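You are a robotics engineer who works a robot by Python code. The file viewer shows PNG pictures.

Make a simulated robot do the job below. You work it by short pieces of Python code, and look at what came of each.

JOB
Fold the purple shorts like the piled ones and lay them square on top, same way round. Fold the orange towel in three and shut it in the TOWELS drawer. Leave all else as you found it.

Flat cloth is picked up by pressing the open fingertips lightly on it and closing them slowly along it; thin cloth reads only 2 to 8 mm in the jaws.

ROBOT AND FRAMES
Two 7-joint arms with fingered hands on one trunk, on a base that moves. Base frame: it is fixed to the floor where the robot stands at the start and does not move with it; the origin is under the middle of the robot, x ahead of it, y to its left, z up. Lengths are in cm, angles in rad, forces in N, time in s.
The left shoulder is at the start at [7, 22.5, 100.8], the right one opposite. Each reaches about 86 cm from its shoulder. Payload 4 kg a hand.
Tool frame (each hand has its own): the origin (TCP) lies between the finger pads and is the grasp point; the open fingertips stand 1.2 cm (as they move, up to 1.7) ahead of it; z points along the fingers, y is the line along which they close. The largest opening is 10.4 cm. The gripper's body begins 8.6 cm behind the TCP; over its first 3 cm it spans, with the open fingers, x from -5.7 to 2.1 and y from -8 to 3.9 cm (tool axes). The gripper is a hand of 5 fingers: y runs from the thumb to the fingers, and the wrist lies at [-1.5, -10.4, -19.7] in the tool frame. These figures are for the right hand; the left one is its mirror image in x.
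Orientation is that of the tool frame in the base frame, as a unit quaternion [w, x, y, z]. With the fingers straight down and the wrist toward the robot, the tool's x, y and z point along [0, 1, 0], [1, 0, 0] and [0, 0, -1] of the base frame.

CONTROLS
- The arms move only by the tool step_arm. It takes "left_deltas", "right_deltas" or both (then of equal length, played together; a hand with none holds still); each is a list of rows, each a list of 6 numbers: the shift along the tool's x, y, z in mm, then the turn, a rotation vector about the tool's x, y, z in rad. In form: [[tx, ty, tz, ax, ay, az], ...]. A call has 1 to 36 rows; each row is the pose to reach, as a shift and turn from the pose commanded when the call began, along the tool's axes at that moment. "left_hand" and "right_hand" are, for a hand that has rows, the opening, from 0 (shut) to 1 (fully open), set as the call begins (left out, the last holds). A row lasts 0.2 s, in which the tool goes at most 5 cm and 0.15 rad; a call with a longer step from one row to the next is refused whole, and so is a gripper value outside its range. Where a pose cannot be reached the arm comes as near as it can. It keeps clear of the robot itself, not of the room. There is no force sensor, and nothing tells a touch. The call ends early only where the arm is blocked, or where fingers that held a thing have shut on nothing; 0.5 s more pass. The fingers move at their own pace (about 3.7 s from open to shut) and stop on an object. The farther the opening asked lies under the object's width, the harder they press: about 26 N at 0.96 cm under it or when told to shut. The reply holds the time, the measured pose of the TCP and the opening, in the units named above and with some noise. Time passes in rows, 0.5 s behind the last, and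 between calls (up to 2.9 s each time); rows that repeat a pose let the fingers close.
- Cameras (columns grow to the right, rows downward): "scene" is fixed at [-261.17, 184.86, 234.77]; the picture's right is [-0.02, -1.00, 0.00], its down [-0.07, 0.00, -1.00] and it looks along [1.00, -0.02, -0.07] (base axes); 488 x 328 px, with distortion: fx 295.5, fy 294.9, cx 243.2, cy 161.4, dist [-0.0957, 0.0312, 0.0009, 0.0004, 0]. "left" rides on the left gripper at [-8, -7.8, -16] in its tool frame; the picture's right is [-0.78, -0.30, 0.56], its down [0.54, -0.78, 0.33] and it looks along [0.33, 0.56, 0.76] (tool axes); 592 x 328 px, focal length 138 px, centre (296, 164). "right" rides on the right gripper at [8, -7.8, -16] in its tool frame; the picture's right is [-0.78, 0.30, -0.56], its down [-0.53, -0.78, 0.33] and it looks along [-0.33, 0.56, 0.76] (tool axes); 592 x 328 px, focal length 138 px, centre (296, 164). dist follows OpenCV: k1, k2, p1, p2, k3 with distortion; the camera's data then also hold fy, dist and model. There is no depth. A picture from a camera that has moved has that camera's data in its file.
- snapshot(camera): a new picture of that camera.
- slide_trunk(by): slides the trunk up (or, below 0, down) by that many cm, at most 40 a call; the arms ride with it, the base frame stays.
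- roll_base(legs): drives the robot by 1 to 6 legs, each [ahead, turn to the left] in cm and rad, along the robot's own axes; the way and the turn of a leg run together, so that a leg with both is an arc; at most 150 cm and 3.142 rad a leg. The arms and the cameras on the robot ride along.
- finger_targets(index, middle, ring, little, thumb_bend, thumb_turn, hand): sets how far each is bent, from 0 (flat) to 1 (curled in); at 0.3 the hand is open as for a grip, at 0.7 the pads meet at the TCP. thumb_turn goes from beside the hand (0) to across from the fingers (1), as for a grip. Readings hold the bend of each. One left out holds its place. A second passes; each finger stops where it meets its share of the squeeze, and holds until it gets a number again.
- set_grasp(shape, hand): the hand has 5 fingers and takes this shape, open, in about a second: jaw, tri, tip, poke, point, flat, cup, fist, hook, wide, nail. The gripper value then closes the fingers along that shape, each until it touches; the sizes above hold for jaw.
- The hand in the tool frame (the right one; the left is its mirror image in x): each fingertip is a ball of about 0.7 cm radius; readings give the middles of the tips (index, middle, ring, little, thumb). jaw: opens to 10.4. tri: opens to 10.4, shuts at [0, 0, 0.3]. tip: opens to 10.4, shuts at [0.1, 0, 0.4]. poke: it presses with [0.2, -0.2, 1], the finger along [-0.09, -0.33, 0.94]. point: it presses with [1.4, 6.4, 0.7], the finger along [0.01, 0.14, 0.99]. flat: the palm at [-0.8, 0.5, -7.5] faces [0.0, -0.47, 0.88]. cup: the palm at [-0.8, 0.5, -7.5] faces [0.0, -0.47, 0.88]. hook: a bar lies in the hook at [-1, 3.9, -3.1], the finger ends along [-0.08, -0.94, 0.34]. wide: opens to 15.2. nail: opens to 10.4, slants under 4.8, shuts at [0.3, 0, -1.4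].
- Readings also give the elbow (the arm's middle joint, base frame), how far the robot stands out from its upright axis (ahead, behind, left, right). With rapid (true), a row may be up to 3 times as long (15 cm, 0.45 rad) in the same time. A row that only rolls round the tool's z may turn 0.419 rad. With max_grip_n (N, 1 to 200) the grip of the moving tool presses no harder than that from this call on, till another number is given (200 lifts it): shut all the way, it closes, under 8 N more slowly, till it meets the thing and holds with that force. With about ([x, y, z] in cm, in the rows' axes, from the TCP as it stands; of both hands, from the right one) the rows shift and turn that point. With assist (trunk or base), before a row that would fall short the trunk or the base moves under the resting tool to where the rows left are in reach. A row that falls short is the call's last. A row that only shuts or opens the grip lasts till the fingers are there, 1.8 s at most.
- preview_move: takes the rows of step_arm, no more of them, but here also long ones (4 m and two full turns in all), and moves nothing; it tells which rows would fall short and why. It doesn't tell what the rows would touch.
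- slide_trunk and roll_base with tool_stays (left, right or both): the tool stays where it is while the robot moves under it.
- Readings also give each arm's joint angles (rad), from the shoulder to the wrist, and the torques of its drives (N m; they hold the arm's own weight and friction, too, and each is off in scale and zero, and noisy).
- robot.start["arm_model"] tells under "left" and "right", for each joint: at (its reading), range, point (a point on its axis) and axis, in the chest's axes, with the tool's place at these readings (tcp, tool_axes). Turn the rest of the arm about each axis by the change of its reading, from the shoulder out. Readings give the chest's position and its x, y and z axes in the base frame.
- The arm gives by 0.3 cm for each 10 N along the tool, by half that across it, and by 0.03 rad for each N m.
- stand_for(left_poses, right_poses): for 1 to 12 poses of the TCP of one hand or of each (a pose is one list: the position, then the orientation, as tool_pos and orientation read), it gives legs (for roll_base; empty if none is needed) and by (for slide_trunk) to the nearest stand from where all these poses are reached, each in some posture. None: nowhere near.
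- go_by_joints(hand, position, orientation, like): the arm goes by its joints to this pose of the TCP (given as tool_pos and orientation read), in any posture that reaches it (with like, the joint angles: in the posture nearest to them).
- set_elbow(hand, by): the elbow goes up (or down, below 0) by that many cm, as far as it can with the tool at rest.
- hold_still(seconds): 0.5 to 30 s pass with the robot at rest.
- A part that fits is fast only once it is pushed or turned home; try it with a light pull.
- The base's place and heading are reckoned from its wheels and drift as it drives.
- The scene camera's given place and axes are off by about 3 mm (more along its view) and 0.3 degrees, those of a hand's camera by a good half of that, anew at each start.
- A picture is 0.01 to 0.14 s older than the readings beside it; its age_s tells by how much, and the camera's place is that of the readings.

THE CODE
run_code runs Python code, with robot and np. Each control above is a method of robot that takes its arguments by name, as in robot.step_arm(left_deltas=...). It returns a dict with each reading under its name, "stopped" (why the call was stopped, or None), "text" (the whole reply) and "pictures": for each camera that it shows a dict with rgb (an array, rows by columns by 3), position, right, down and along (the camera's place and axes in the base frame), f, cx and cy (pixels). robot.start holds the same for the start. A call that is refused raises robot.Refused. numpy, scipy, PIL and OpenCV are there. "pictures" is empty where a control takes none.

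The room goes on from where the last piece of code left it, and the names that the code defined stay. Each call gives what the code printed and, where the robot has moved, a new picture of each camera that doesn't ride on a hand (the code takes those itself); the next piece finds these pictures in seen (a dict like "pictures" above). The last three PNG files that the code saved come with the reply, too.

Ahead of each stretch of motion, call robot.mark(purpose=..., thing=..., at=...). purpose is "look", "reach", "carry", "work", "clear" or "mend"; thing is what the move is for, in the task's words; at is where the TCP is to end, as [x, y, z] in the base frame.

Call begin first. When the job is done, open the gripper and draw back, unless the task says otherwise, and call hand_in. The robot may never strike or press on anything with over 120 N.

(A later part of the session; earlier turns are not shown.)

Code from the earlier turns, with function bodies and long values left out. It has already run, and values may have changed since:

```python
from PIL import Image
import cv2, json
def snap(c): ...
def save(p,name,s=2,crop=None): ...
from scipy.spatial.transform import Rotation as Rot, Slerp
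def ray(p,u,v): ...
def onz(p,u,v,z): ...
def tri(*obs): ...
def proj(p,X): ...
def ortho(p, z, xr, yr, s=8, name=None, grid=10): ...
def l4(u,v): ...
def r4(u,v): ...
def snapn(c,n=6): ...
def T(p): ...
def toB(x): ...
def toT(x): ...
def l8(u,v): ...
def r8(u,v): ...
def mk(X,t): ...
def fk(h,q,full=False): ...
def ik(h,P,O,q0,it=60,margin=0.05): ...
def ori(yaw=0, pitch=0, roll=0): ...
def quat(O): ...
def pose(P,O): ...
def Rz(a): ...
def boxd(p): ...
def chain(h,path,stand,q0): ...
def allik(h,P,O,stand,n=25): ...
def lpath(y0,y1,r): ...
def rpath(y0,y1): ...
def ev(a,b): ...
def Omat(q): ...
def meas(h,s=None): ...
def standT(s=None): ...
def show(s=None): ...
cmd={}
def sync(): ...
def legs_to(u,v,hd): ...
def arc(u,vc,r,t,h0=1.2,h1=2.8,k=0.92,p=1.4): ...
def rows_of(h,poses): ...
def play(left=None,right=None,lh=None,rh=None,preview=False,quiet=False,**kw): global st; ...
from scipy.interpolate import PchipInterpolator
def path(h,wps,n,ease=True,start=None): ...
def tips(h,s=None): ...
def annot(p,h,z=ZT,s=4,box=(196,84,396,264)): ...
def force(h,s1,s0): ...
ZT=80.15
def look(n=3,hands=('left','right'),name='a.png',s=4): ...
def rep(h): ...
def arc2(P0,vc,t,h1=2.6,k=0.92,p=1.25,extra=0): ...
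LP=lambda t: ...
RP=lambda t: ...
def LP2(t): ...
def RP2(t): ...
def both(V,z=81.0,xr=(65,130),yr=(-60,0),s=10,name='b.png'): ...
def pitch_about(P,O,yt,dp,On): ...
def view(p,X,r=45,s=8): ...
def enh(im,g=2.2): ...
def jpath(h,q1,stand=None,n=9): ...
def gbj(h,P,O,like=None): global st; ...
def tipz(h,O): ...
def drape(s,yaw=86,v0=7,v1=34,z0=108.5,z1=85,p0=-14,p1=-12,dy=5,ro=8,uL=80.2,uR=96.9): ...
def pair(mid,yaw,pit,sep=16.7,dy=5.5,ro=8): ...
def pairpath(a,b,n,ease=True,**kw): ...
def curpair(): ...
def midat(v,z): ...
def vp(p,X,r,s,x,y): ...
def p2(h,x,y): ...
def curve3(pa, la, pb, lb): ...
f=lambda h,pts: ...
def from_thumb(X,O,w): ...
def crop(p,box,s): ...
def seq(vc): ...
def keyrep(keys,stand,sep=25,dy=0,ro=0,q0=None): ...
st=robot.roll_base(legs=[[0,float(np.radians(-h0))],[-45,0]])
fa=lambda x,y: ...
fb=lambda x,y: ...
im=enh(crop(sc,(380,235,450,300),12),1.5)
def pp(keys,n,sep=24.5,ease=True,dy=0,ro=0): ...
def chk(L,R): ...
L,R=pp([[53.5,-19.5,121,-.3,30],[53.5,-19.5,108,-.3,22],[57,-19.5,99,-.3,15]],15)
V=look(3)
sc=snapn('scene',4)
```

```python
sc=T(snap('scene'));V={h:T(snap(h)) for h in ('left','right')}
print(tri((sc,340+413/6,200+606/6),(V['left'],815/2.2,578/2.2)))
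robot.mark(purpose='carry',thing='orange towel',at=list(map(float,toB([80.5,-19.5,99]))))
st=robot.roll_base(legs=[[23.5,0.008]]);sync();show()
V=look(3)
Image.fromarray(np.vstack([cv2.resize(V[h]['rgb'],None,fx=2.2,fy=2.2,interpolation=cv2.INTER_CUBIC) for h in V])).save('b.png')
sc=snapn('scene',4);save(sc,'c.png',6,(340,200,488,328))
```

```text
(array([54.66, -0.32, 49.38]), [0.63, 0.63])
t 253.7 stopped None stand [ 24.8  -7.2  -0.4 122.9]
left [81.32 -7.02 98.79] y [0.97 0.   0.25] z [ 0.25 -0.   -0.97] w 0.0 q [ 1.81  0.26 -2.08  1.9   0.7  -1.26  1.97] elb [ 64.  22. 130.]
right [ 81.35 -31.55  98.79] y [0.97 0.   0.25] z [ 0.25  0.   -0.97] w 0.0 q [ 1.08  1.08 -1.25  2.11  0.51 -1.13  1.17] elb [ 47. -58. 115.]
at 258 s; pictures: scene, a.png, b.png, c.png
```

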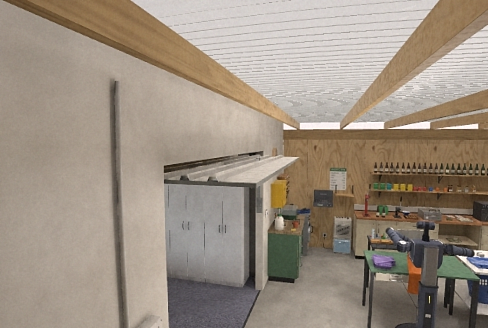

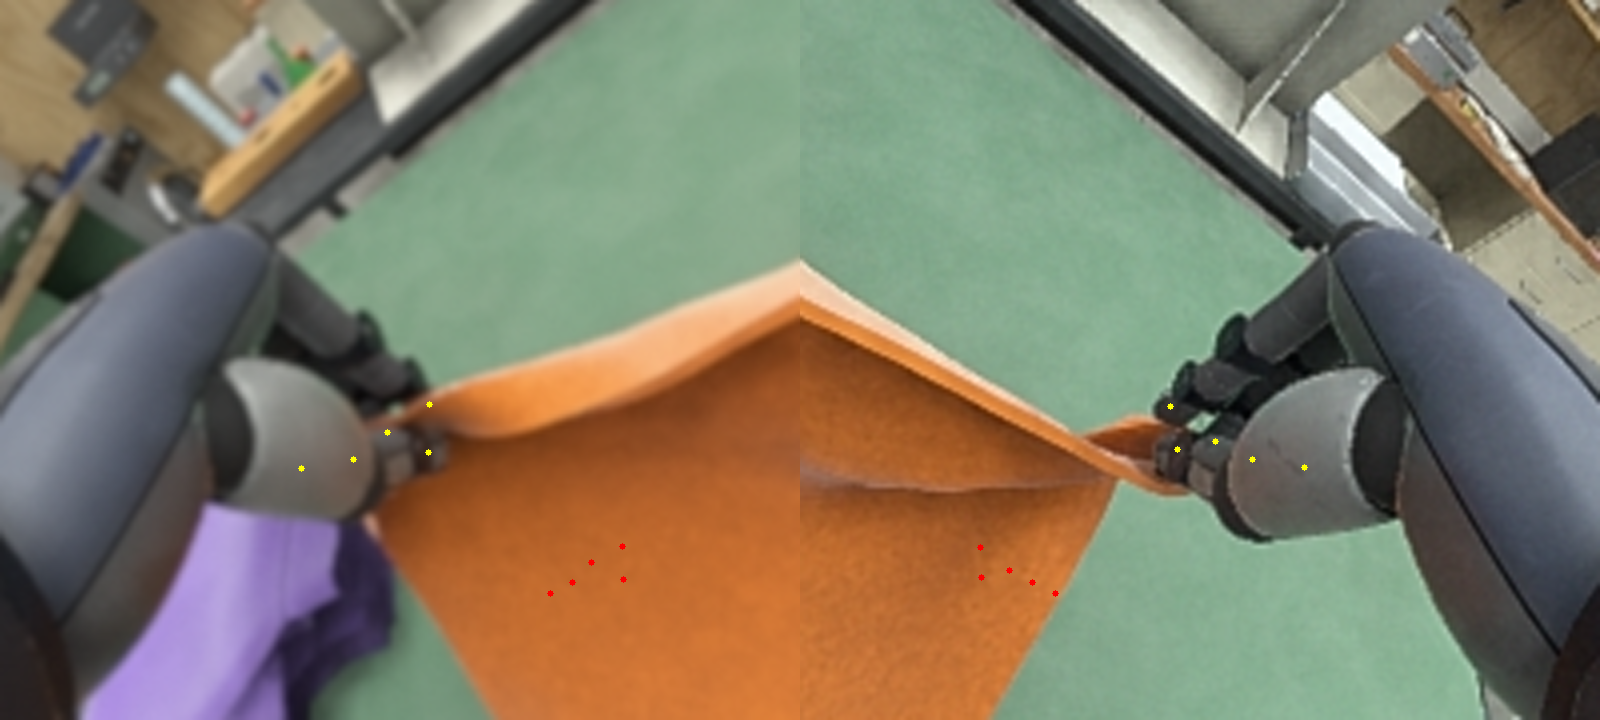

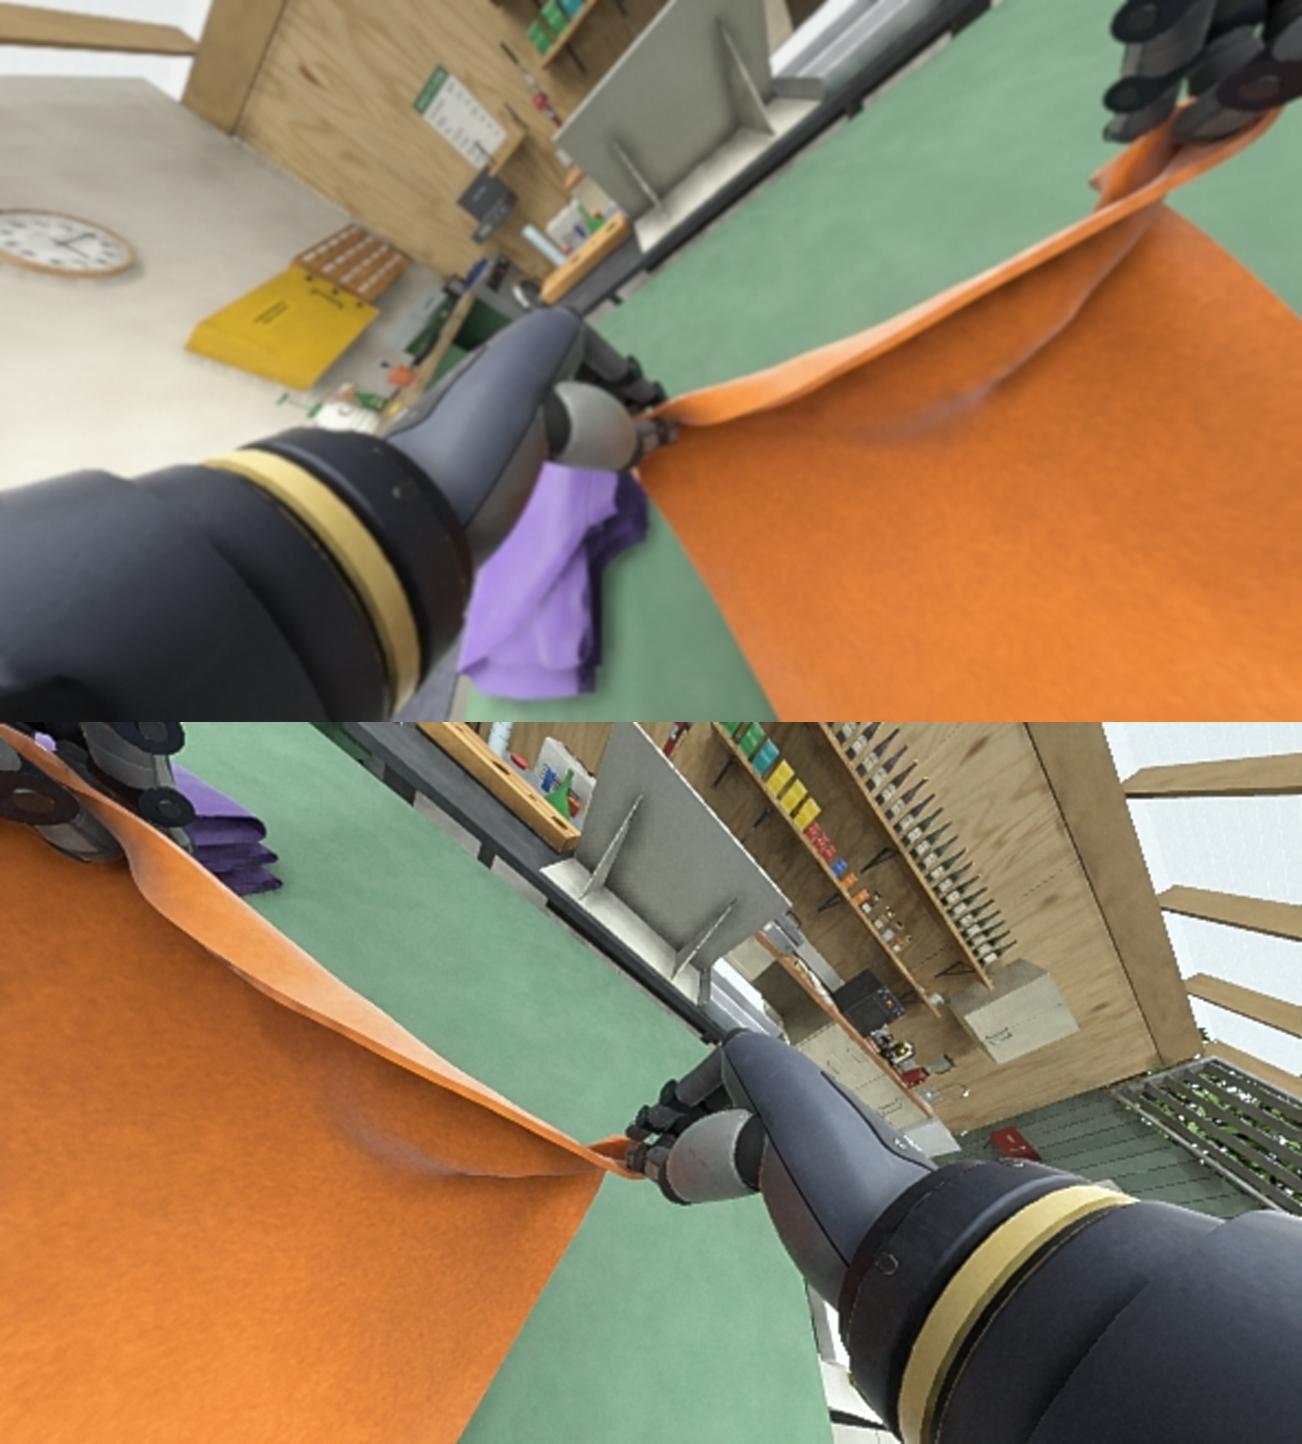

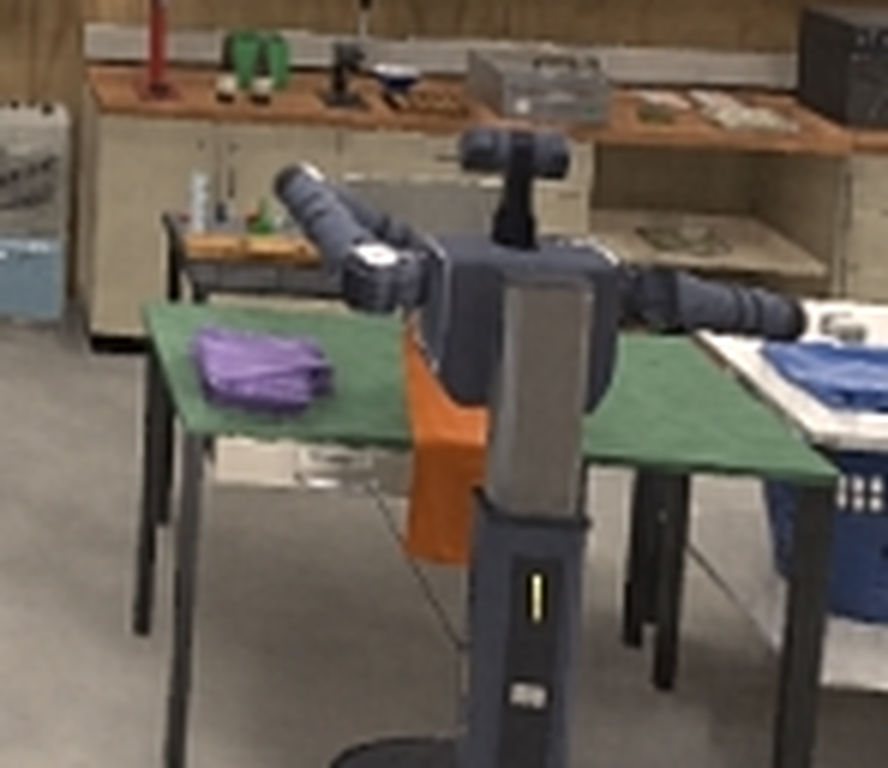

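```python
def onu(p,x,y,u):
    o,d=ray(p,x,y);return o+d*(u-o[0])/d[0]
def scene_tail(name='c.png'):
    sc=T(snapn('scene',10));box=(395,262,431,298);im=crop(sc,box,24)
    Image.fromarray(im).save(name);return sc,lambda x,y:(box[0]+(x+.5)/24-.5,box[1]+(y+.5)/24-.5)
sc,fs=scene_tail()
rgb=sc['rgb'].astype(float);o=rgb[...,0]-rgb[...,1]
for x in (410,412,414,416): print(x,o[266:298,x].round().astype(int).tolist())
for x in (403,405): print(x,rgb[268:278,x,1].round().astype(int).tolist())
for y in (272,273,274,292,293): print(y,onu(sc,412,y,63.6).round(2))
```

```text
410 [86, 87, 87, 86, 86, 85, 80, 72, 65, 59, 57, 57, 57, 57, 58, 57, 59, 58, 59, 61, 62, 62, 63, 63, 62, 58, 48, 32, 17, 11, 9, 9]
412 [83, 88, 90, 91, 90, 89, 86, 79, 69, 64, 61, 60, 60, 61, 62, 61, 60, 60, 59, 58, 60, 61, 62, 61, 61, 60, 53, 38, 22, 12, 9, 7]
414 [59, 77, 87, 90, 90, 89, 87, 79, 71, 63, 60, 60, 59, 59, 59, 60, 59, 60, 59, 59, 59, 59, 60, 61, 62, 62, 58, 46, 27, 14, 10, 9]
416 [22, 49, 74, 88, 89, 89, 86, 81, 71, 63, 61, 60, 59, 58, 58, 57, 56, 57, 56, 57, 57, 58, 58, 57, 58, 59, 58, 49, 30, 15, 9, 7]
403 [108, 109, 107, 106, 102, 59, 70, 117, 99, 94]
405 [108, 100, 101, 104, 106, 57, 60, 90, 100, 92]
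272 [63.6  -3.32 81.68]
273 [63.6  -3.4  80.45]
274 [63.6  -3.47 79.21]
292 [63.6  -4.92 56.8 ]
293 [63.6  -5.   55.55]
at 258 s; pictures: c.png
```

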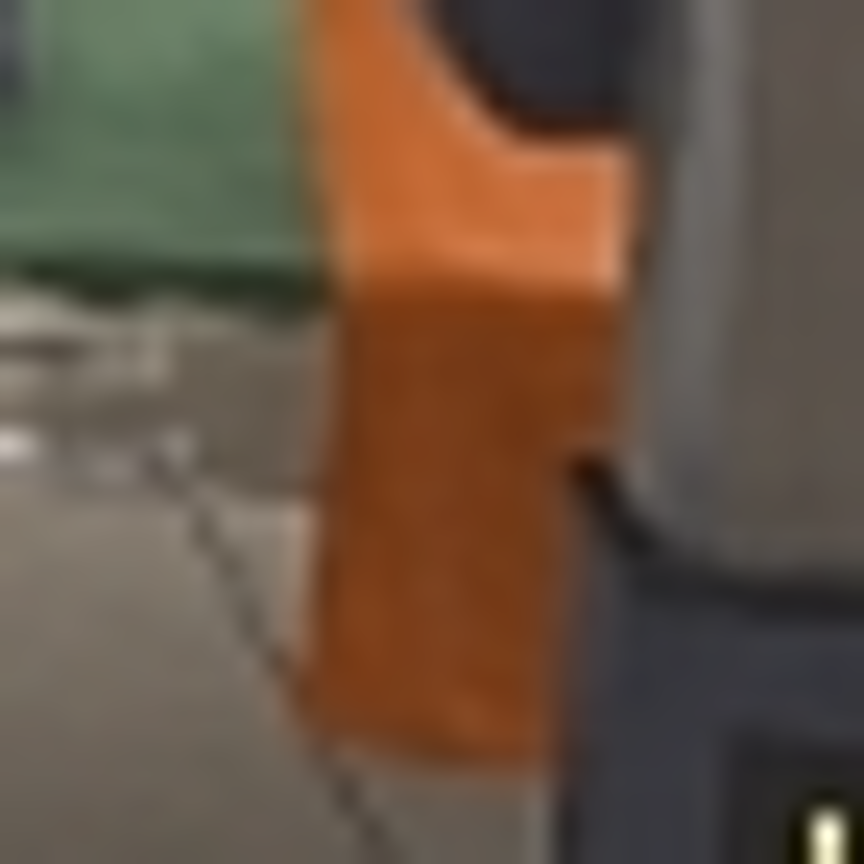

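```python
L,R=pp([[91,-19.3,95,0,18],[101,-19.3,94.3,0,23]],12)
chk(L,R)
robot.mark(purpose='work',thing='orange towel (lay flat)',at=list(map(float,toB([105,-19.3,94.3]))))
play(L,R)
V=look(3)
Image.fromarray(np.vstack([cv2.resize(V[h]['rgb'],None,fx=2.2,fy=2.2,interpolation=cv2.INTER_CUBIC) for h in V])).save('b.png')
sc,fs=scene_tail()
rgb=sc['rgb'].astype(float);o=rgb[...,0]-rgb[...,1]
for x in (410,412,414,416,418): print(x,o[268:286,x].round().astype(int).tolist())
```

```text
[0.03, 57.66, 36.42, 11.63, 24.5, 111.84, 0.42] [ 1.58  0.05 -2.14  1.03  0.61 -0.79  1.75] [ 1.14  0.64 -1.28  1.26  0.41 -0.69  1.01] q2max 0.25 1.05
t 260.8 stopped None stand [ 24.8  -7.2  -0.4 122.9]
left [100.85  -7.04  94.4 ] y [ 0.92 -0.    0.39] z [ 0.39 -0.   -0.92] w 0.0 q [ 1.52  0.09 -2.01  1.06  0.53 -0.84  1.67] elb [ 65.  16. 120.]
right [100.88 -31.54  94.36] y [0.92 0.   0.39] z [ 0.39  0.   -0.92] w 0.0 q [ 1.13  0.66 -1.28  1.29  0.41 -0.7   1.01] elb [ 57. -48. 112.]
410 [81, 79, 78, 78, 78, 76, 71, 64, 59, 57, 52, 39, 24, 13, 10, 10, 11, 10]
412 [79, 80, 79, 78, 79, 78, 74, 69, 65, 63, 58, 47, 29, 16, 11, 10, 10, 11]
414 [77, 79, 79, 80, 80, 79, 73, 68, 65, 64, 62, 54, 36, 19, 11, 10, 11, 11]
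416 [66, 78, 80, 81, 80, 78, 74, 68, 64, 65, 65, 60, 45, 25, 12, 9, 9, 11]
418 [60, 76, 80, 80, 81, 80, 75, 69, 64, 63, 64, 63, 49, 27, 11, 7, 7, 7]
at 262 s; pictures: scene, a.png, b.png, c.png
```

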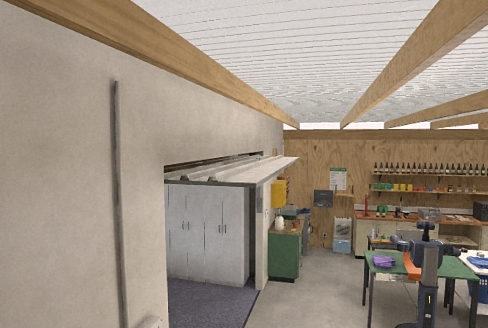

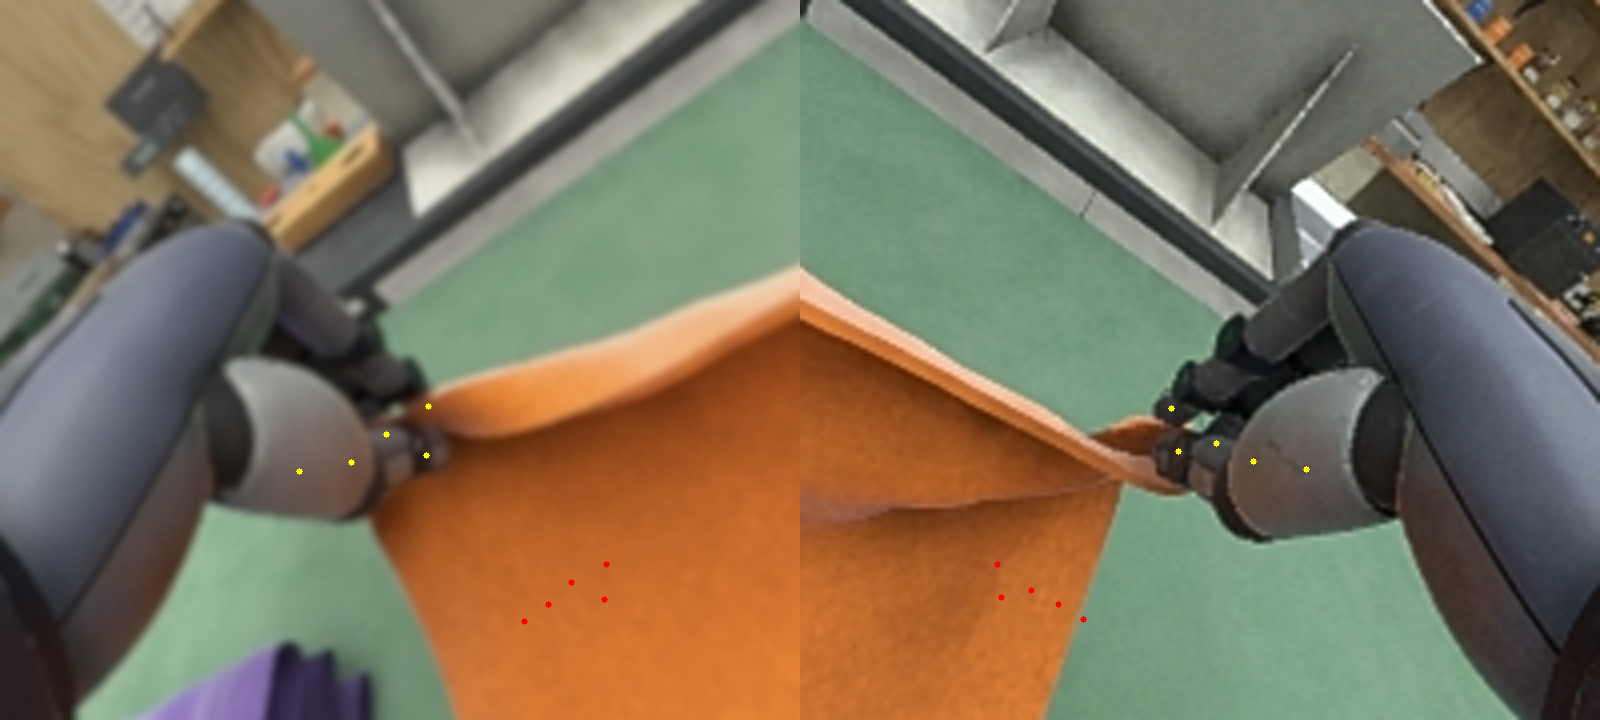

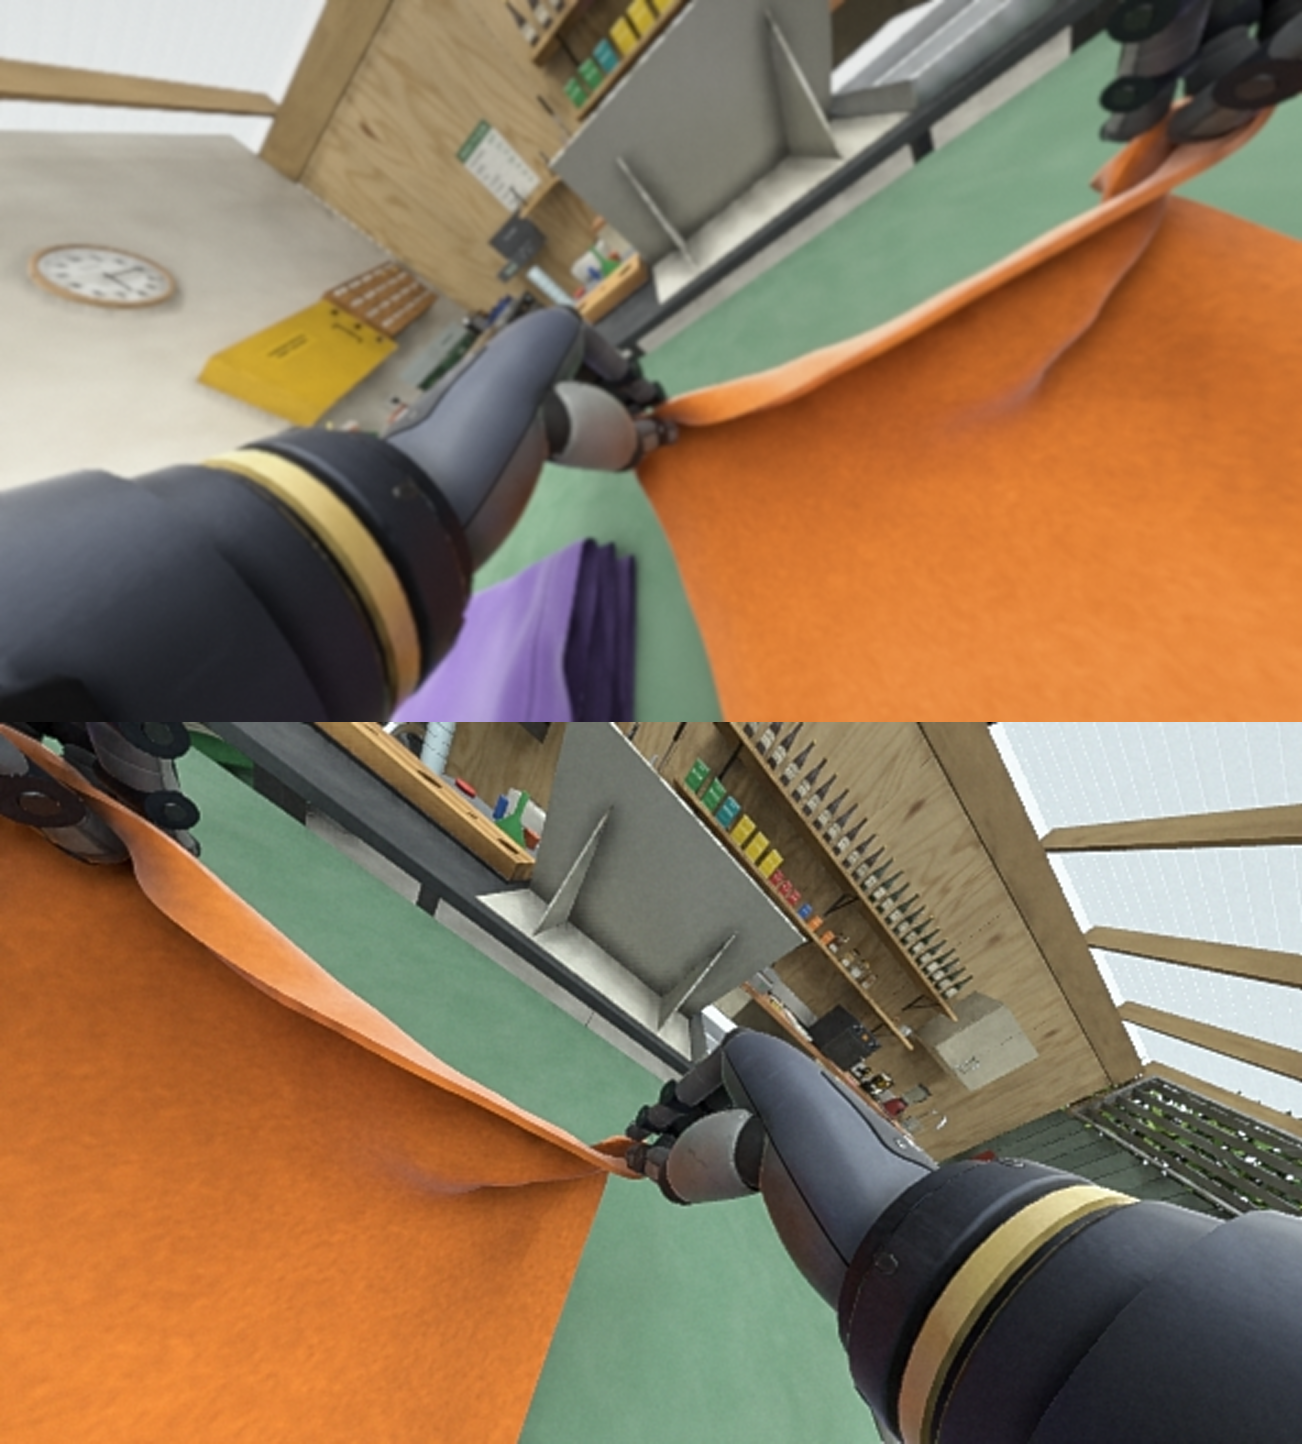

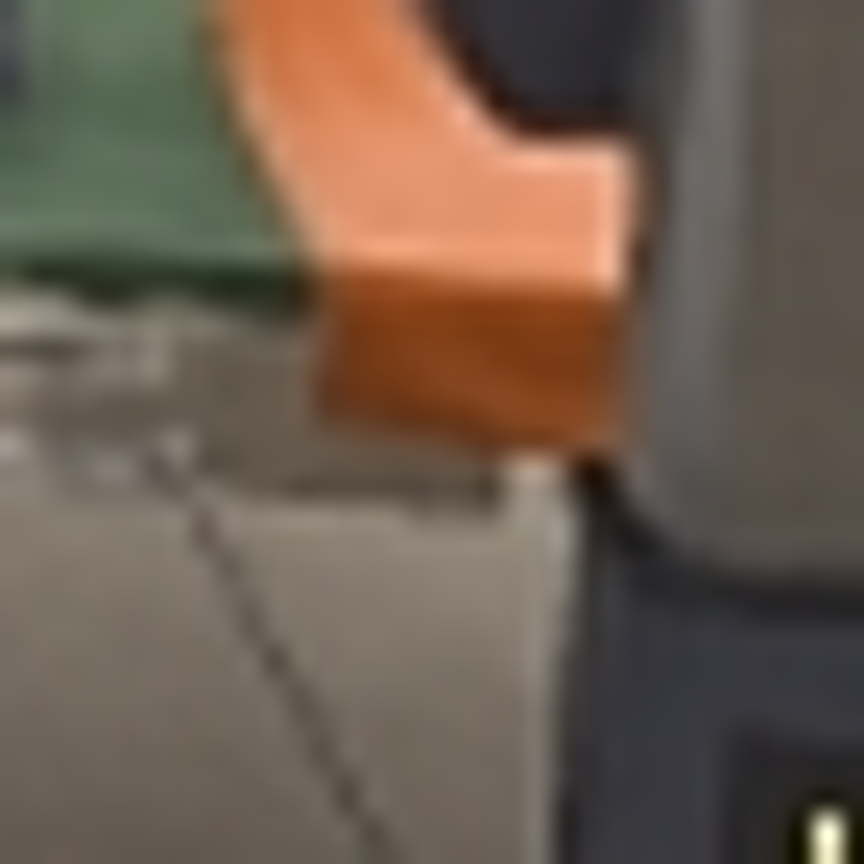

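```python
L,R=pp([[105.6,-18.3,94.3,3.4,24]],5)
chk(L,R)
play(L,R)
V=look(3)
sc,fs=scene_tail()
rgb=sc['rgb'].astype(float);o=rgb[...,0]-rgb[...,1]
for x in (410,412,414,416,418): print(x,o[270:282,x].round().astype(int).tolist())
both(V,81,(75,115),(-45,15),12)
```

```text
[0.03, 60.96, 54.86, 10.73, 24.49, 111.91, 0.39] [ 1.47 -0.01 -2.01  0.76  0.61 -0.74  1.58] [ 1.22  0.48 -1.34  0.91  0.6  -0.49  0.8 ] q2max 0.07 0.62
t 263.3 stopped None stand [ 24.8  -7.2  -0.4 122.9]
left [104.71  -6.05  94.31] y [0.91 0.05 0.4 ] z [ 0.4   0.02 -0.91] w 0.0 q [ 1.47  0.   -1.99  0.79  0.59 -0.76  1.58] elb [ 65.  13. 119.]
right [106.21 -30.56  94.42] y [0.91 0.05 0.4 ] z [ 0.4   0.03 -0.92] w 0.0 q [ 1.21  0.5  -1.32  0.95  0.59 -0.52  0.81] elb [ 60. -44. 113.]
410 [76, 75, 74, 73, 68, 52, 32, 17, 12, 11, 11, 11]
412 [76, 76, 78, 80, 75, 60, 37, 19, 12, 10, 10, 11]
414 [77, 78, 80, 81, 79, 64, 41, 21, 12, 10, 10, 11]
416 [78, 79, 79, 82, 82, 72, 50, 25, 13, 10, 9, 11]
418 [78, 79, 81, 83, 84, 76, 55, 29, 14, 9, 9, 8]
at 264 s; pictures: scene, a.png, c.png, b.png
```

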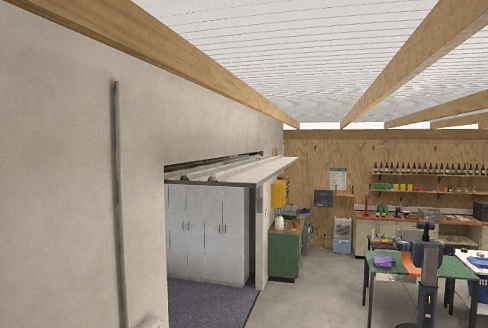

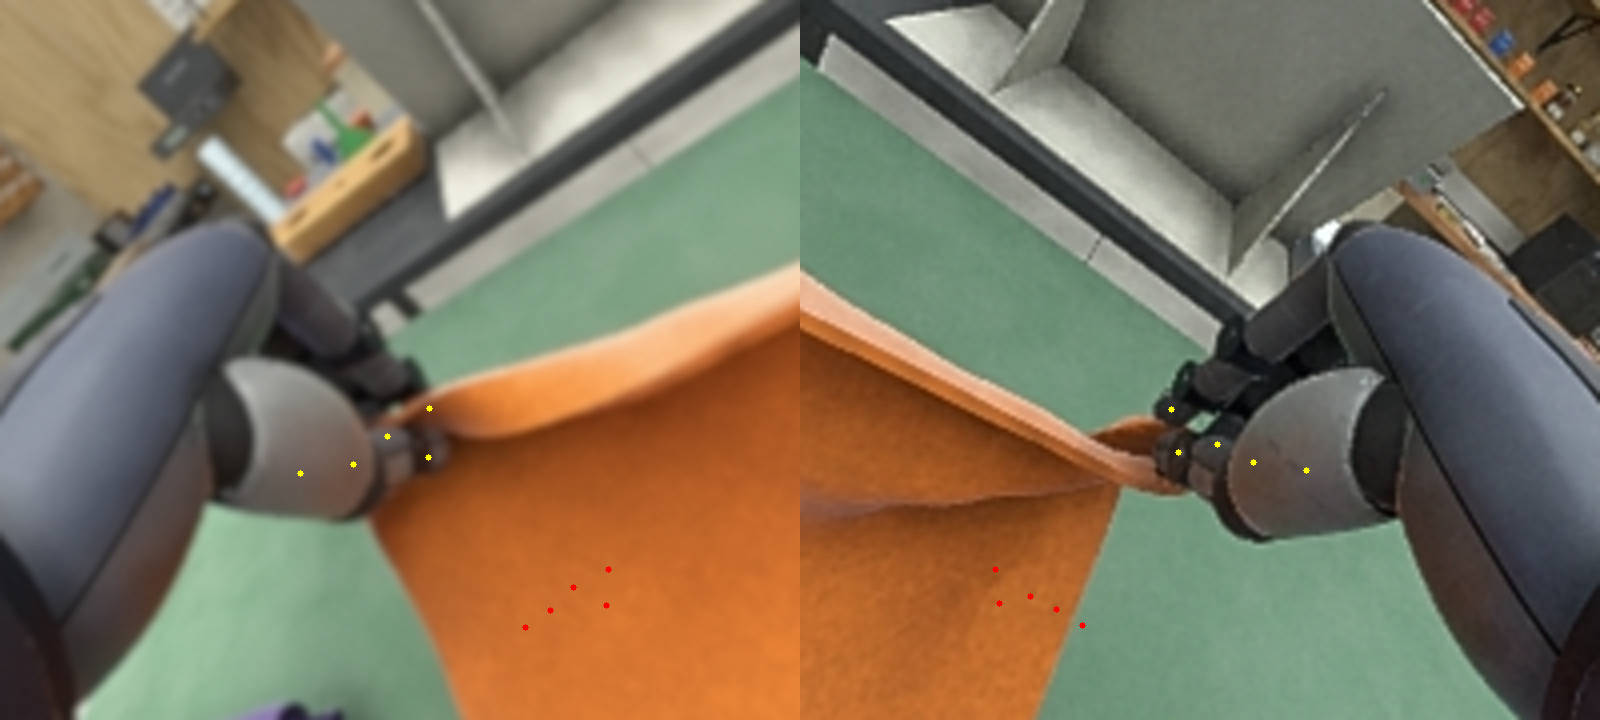

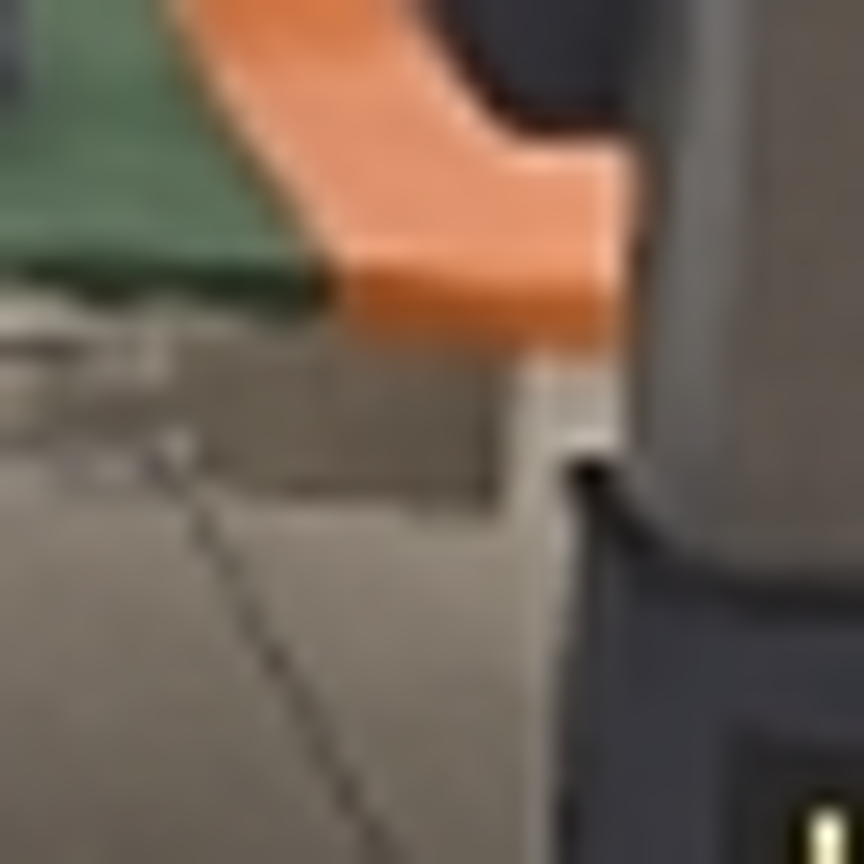

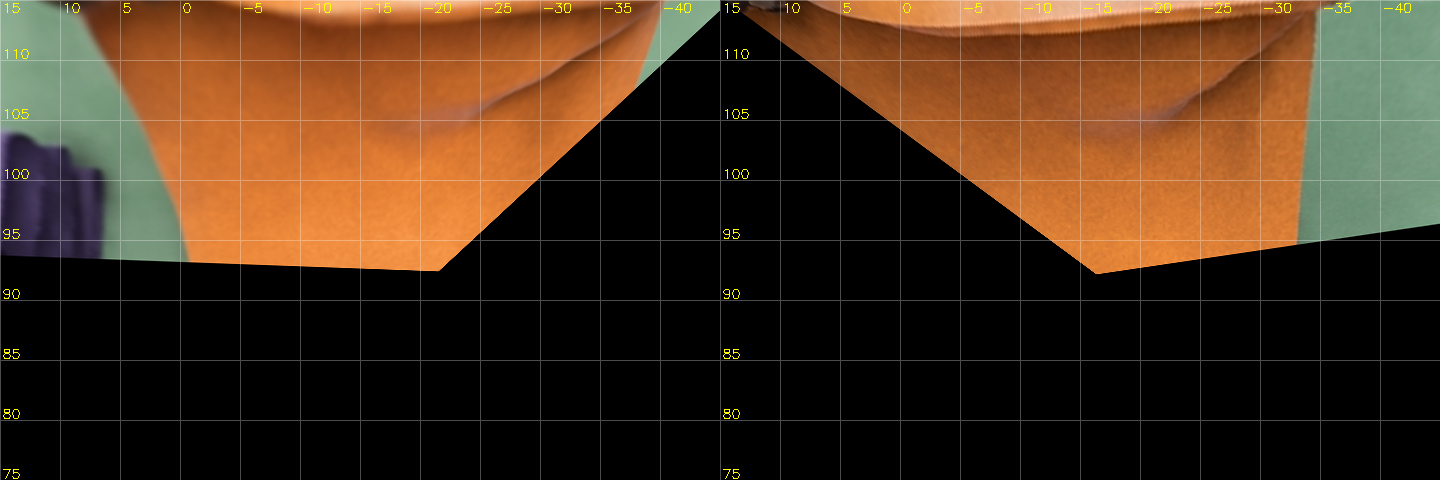

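```python
L,R=pp([[97.5,-18.3,95,0.5,26],[88.5,-18.3,91.3,-2,30],[81.3,-18.3,84.8,-3,35]],15,sep=24.6)
chk(L,R)
robot.mark(purpose='work',thing='orange towel (first fold)',at=list(map(float,toB([80,-18.3,83]))))
play(L,R)
V=look(3)
both(V,81,(60,105),(-45,15),12)
Image.fromarray(np.vstack([cv2.resize(V[h]['rgb'],None,fx=2.2,fy=2.2,interpolation=cv2.INTER_CUBIC) for h in V])).save('c.png')
```

```text
[0.03, 60.08, 40.24, 11.16, 24.52, 104.27, 0.38] [ 1.31  0.25 -2.19  1.7  -0.12 -1.43  2.17] [ 0.51  0.91 -1.2   1.91 -0.54 -0.98  1.68] q2max 0.27 0.91
t 267.5 stopped None stand [ 24.8  -7.2  -0.4 122.9]
left [81.85 -6.05 84.92] y [ 0.82 -0.04  0.58] z [ 0.57 -0.03 -0.82] w 0.0 q [ 1.32  0.23 -2.2   1.71 -0.11 -1.45  2.18] elb [ 63.  21. 114.]
right [ 80.51 -30.55  84.88] y [ 0.82 -0.05  0.57] z [ 0.57 -0.03 -0.82] w 0.0 q [ 0.51  0.92 -1.2   1.92 -0.55 -0.99  1.7 ] elb [ 43. -55. 105.]
at 268 s; pictures: scene, a.png, b.png, c.png
```

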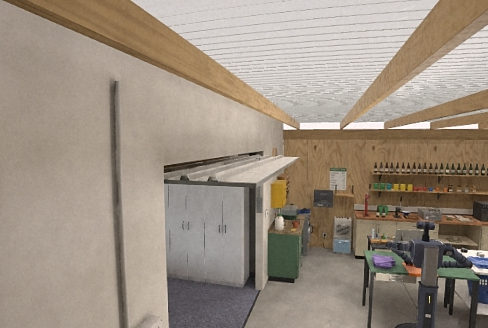

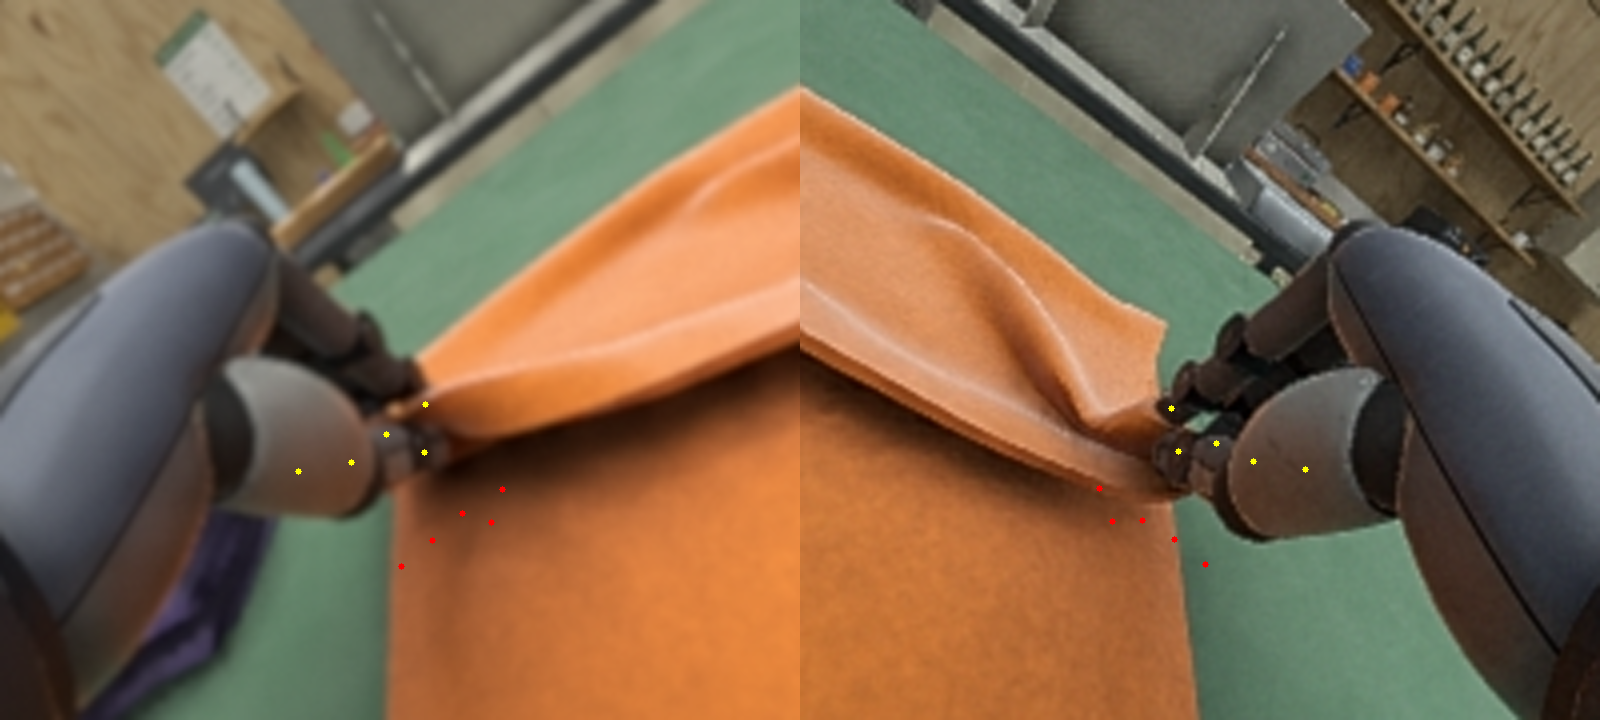

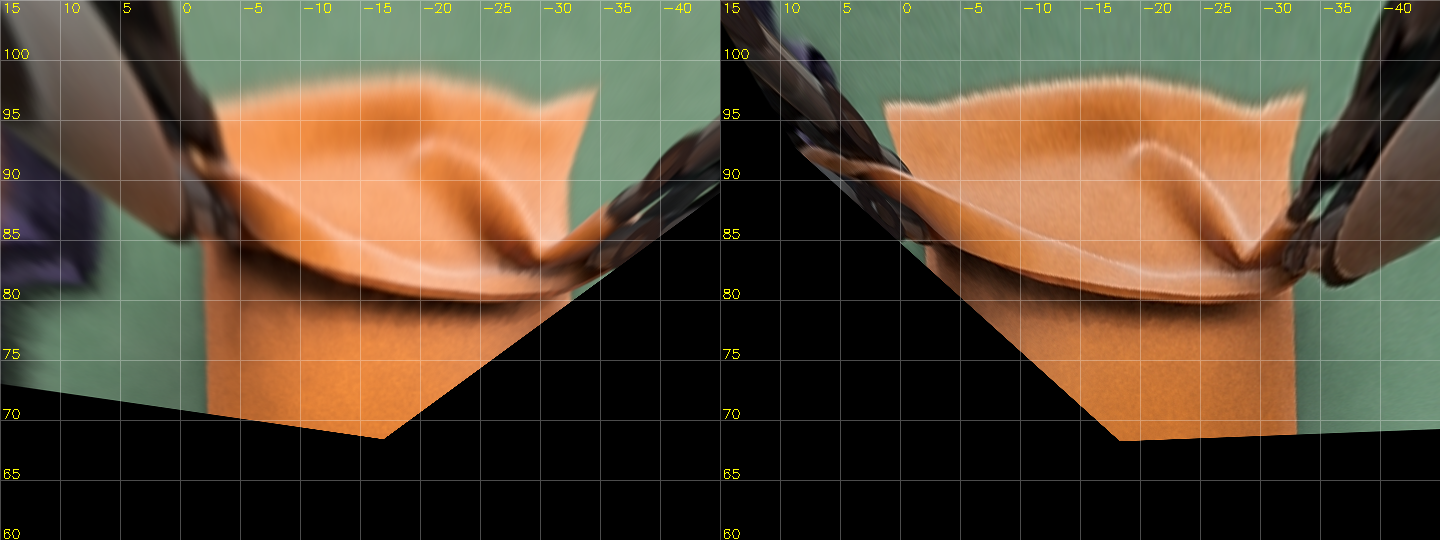

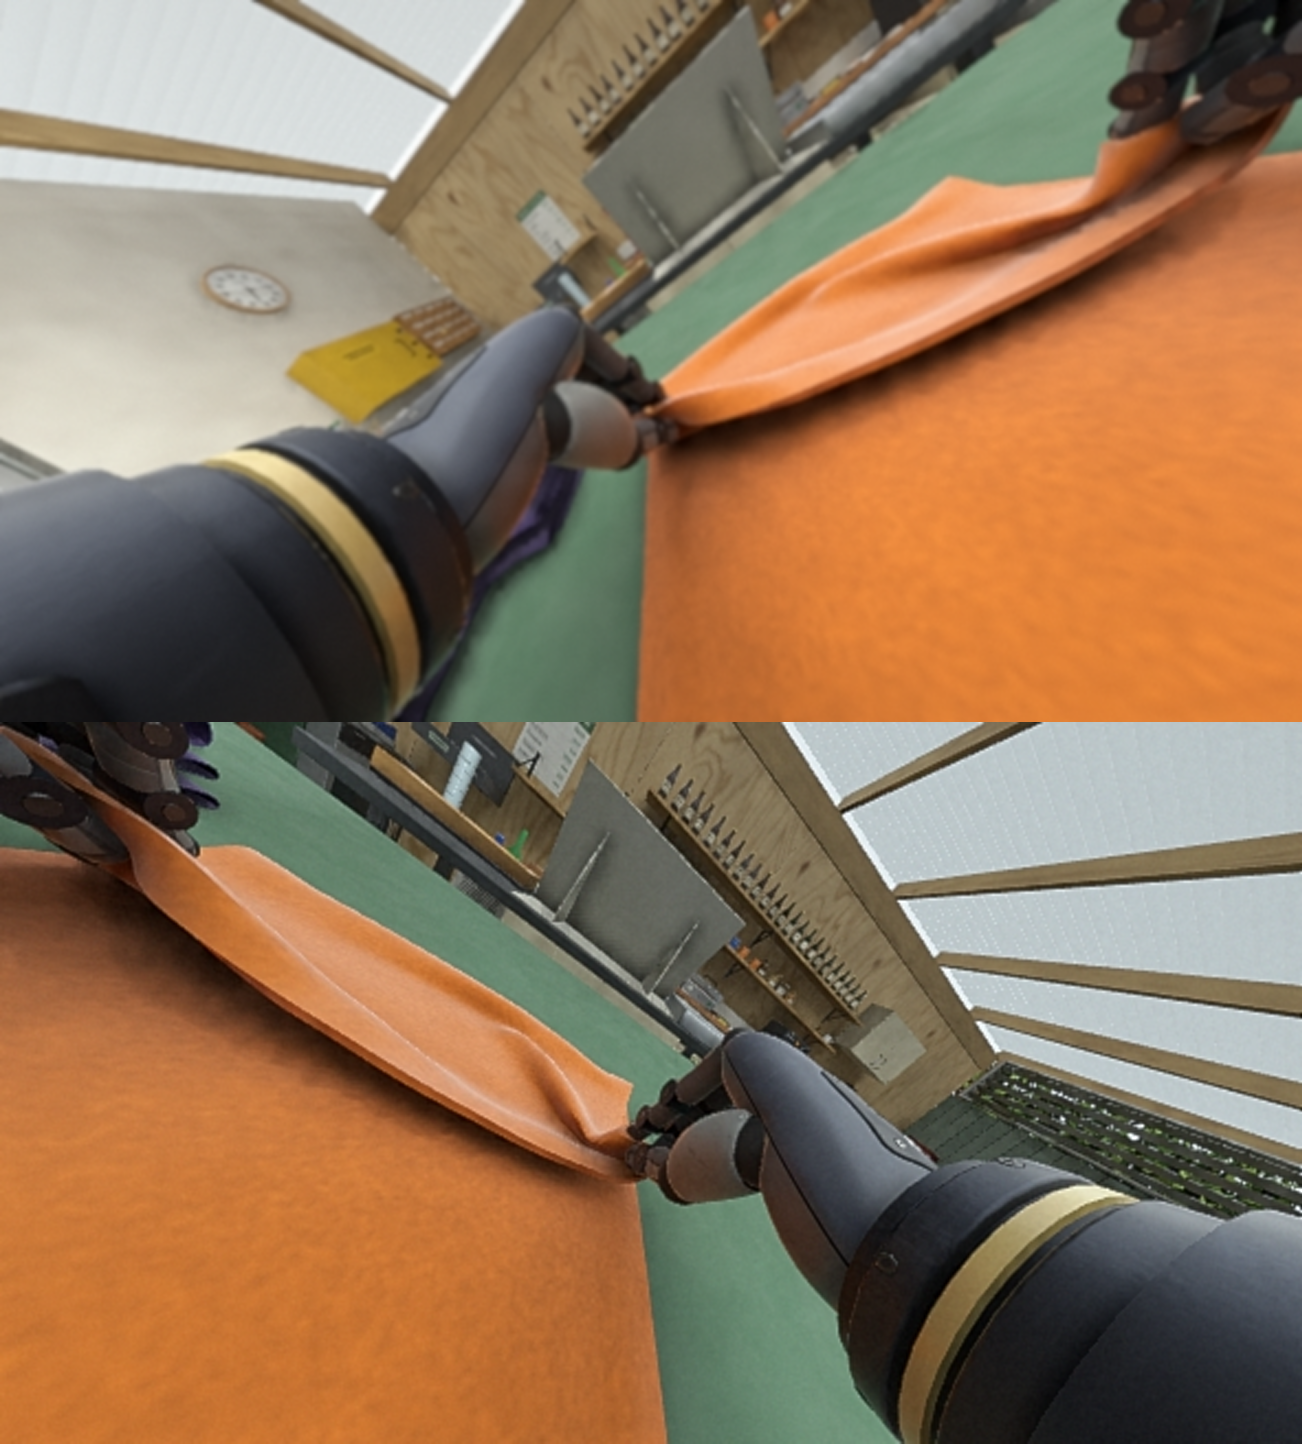

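```python
f2=lambda x,y:((x+.5)/2.2-.5,(y+.5)/2.2-.5)
print(tri((V['left'],*f2(948,178)),(V['right'],*f2(631,1083-722))))
print(tri((V['left'],*f2(1000,187)),(V['right'],*f2(590,1070-722))))
print(tri((V['left'],*f2(1092,208)),(V['right'],*f2(594,1142-722))))
for z in (82,83): print(z,onz(V['right'],*f2(245,847-722),z).round(1),onz(V['right'],*f2(450,970-722),z).round(1),onz(V['right'],*f2(400,1068-722),z).round(1))
for h in V: print(V[h]['position'].round(1))
a=ortho(V['left'],82.5,(70,100),(-40,5),16,grid=5);b=ortho(V['right'],82.5,(70,100),(-40,5),16,grid=5)
Image.fromarray(np.hstack([a,b])).save('b.png')
sc,fs=scene_tail()
```

```text
(array([ 94.17, -32.34,  82.17]), [0.02, 0.02])
(array([ 81.31, -25.17,  86.13]), [0.44, 0.44])
(array([ 81.79, -28.44,  82.06]), [0.01, 0.01])
82 [93.5 -0.6 82. ] [ 94.4 -13.4  82. ] [ 80.1 -17.5  82. ]
83 [91.  -2.5 83. ] [ 91.9 -14.1  83. ] [ 78.8 -17.9  83. ]
[ 65.9 -13.3  93.5]
[ 65.4 -21.8  93.5]
at 268 s; pictures: b.png, c.png
```

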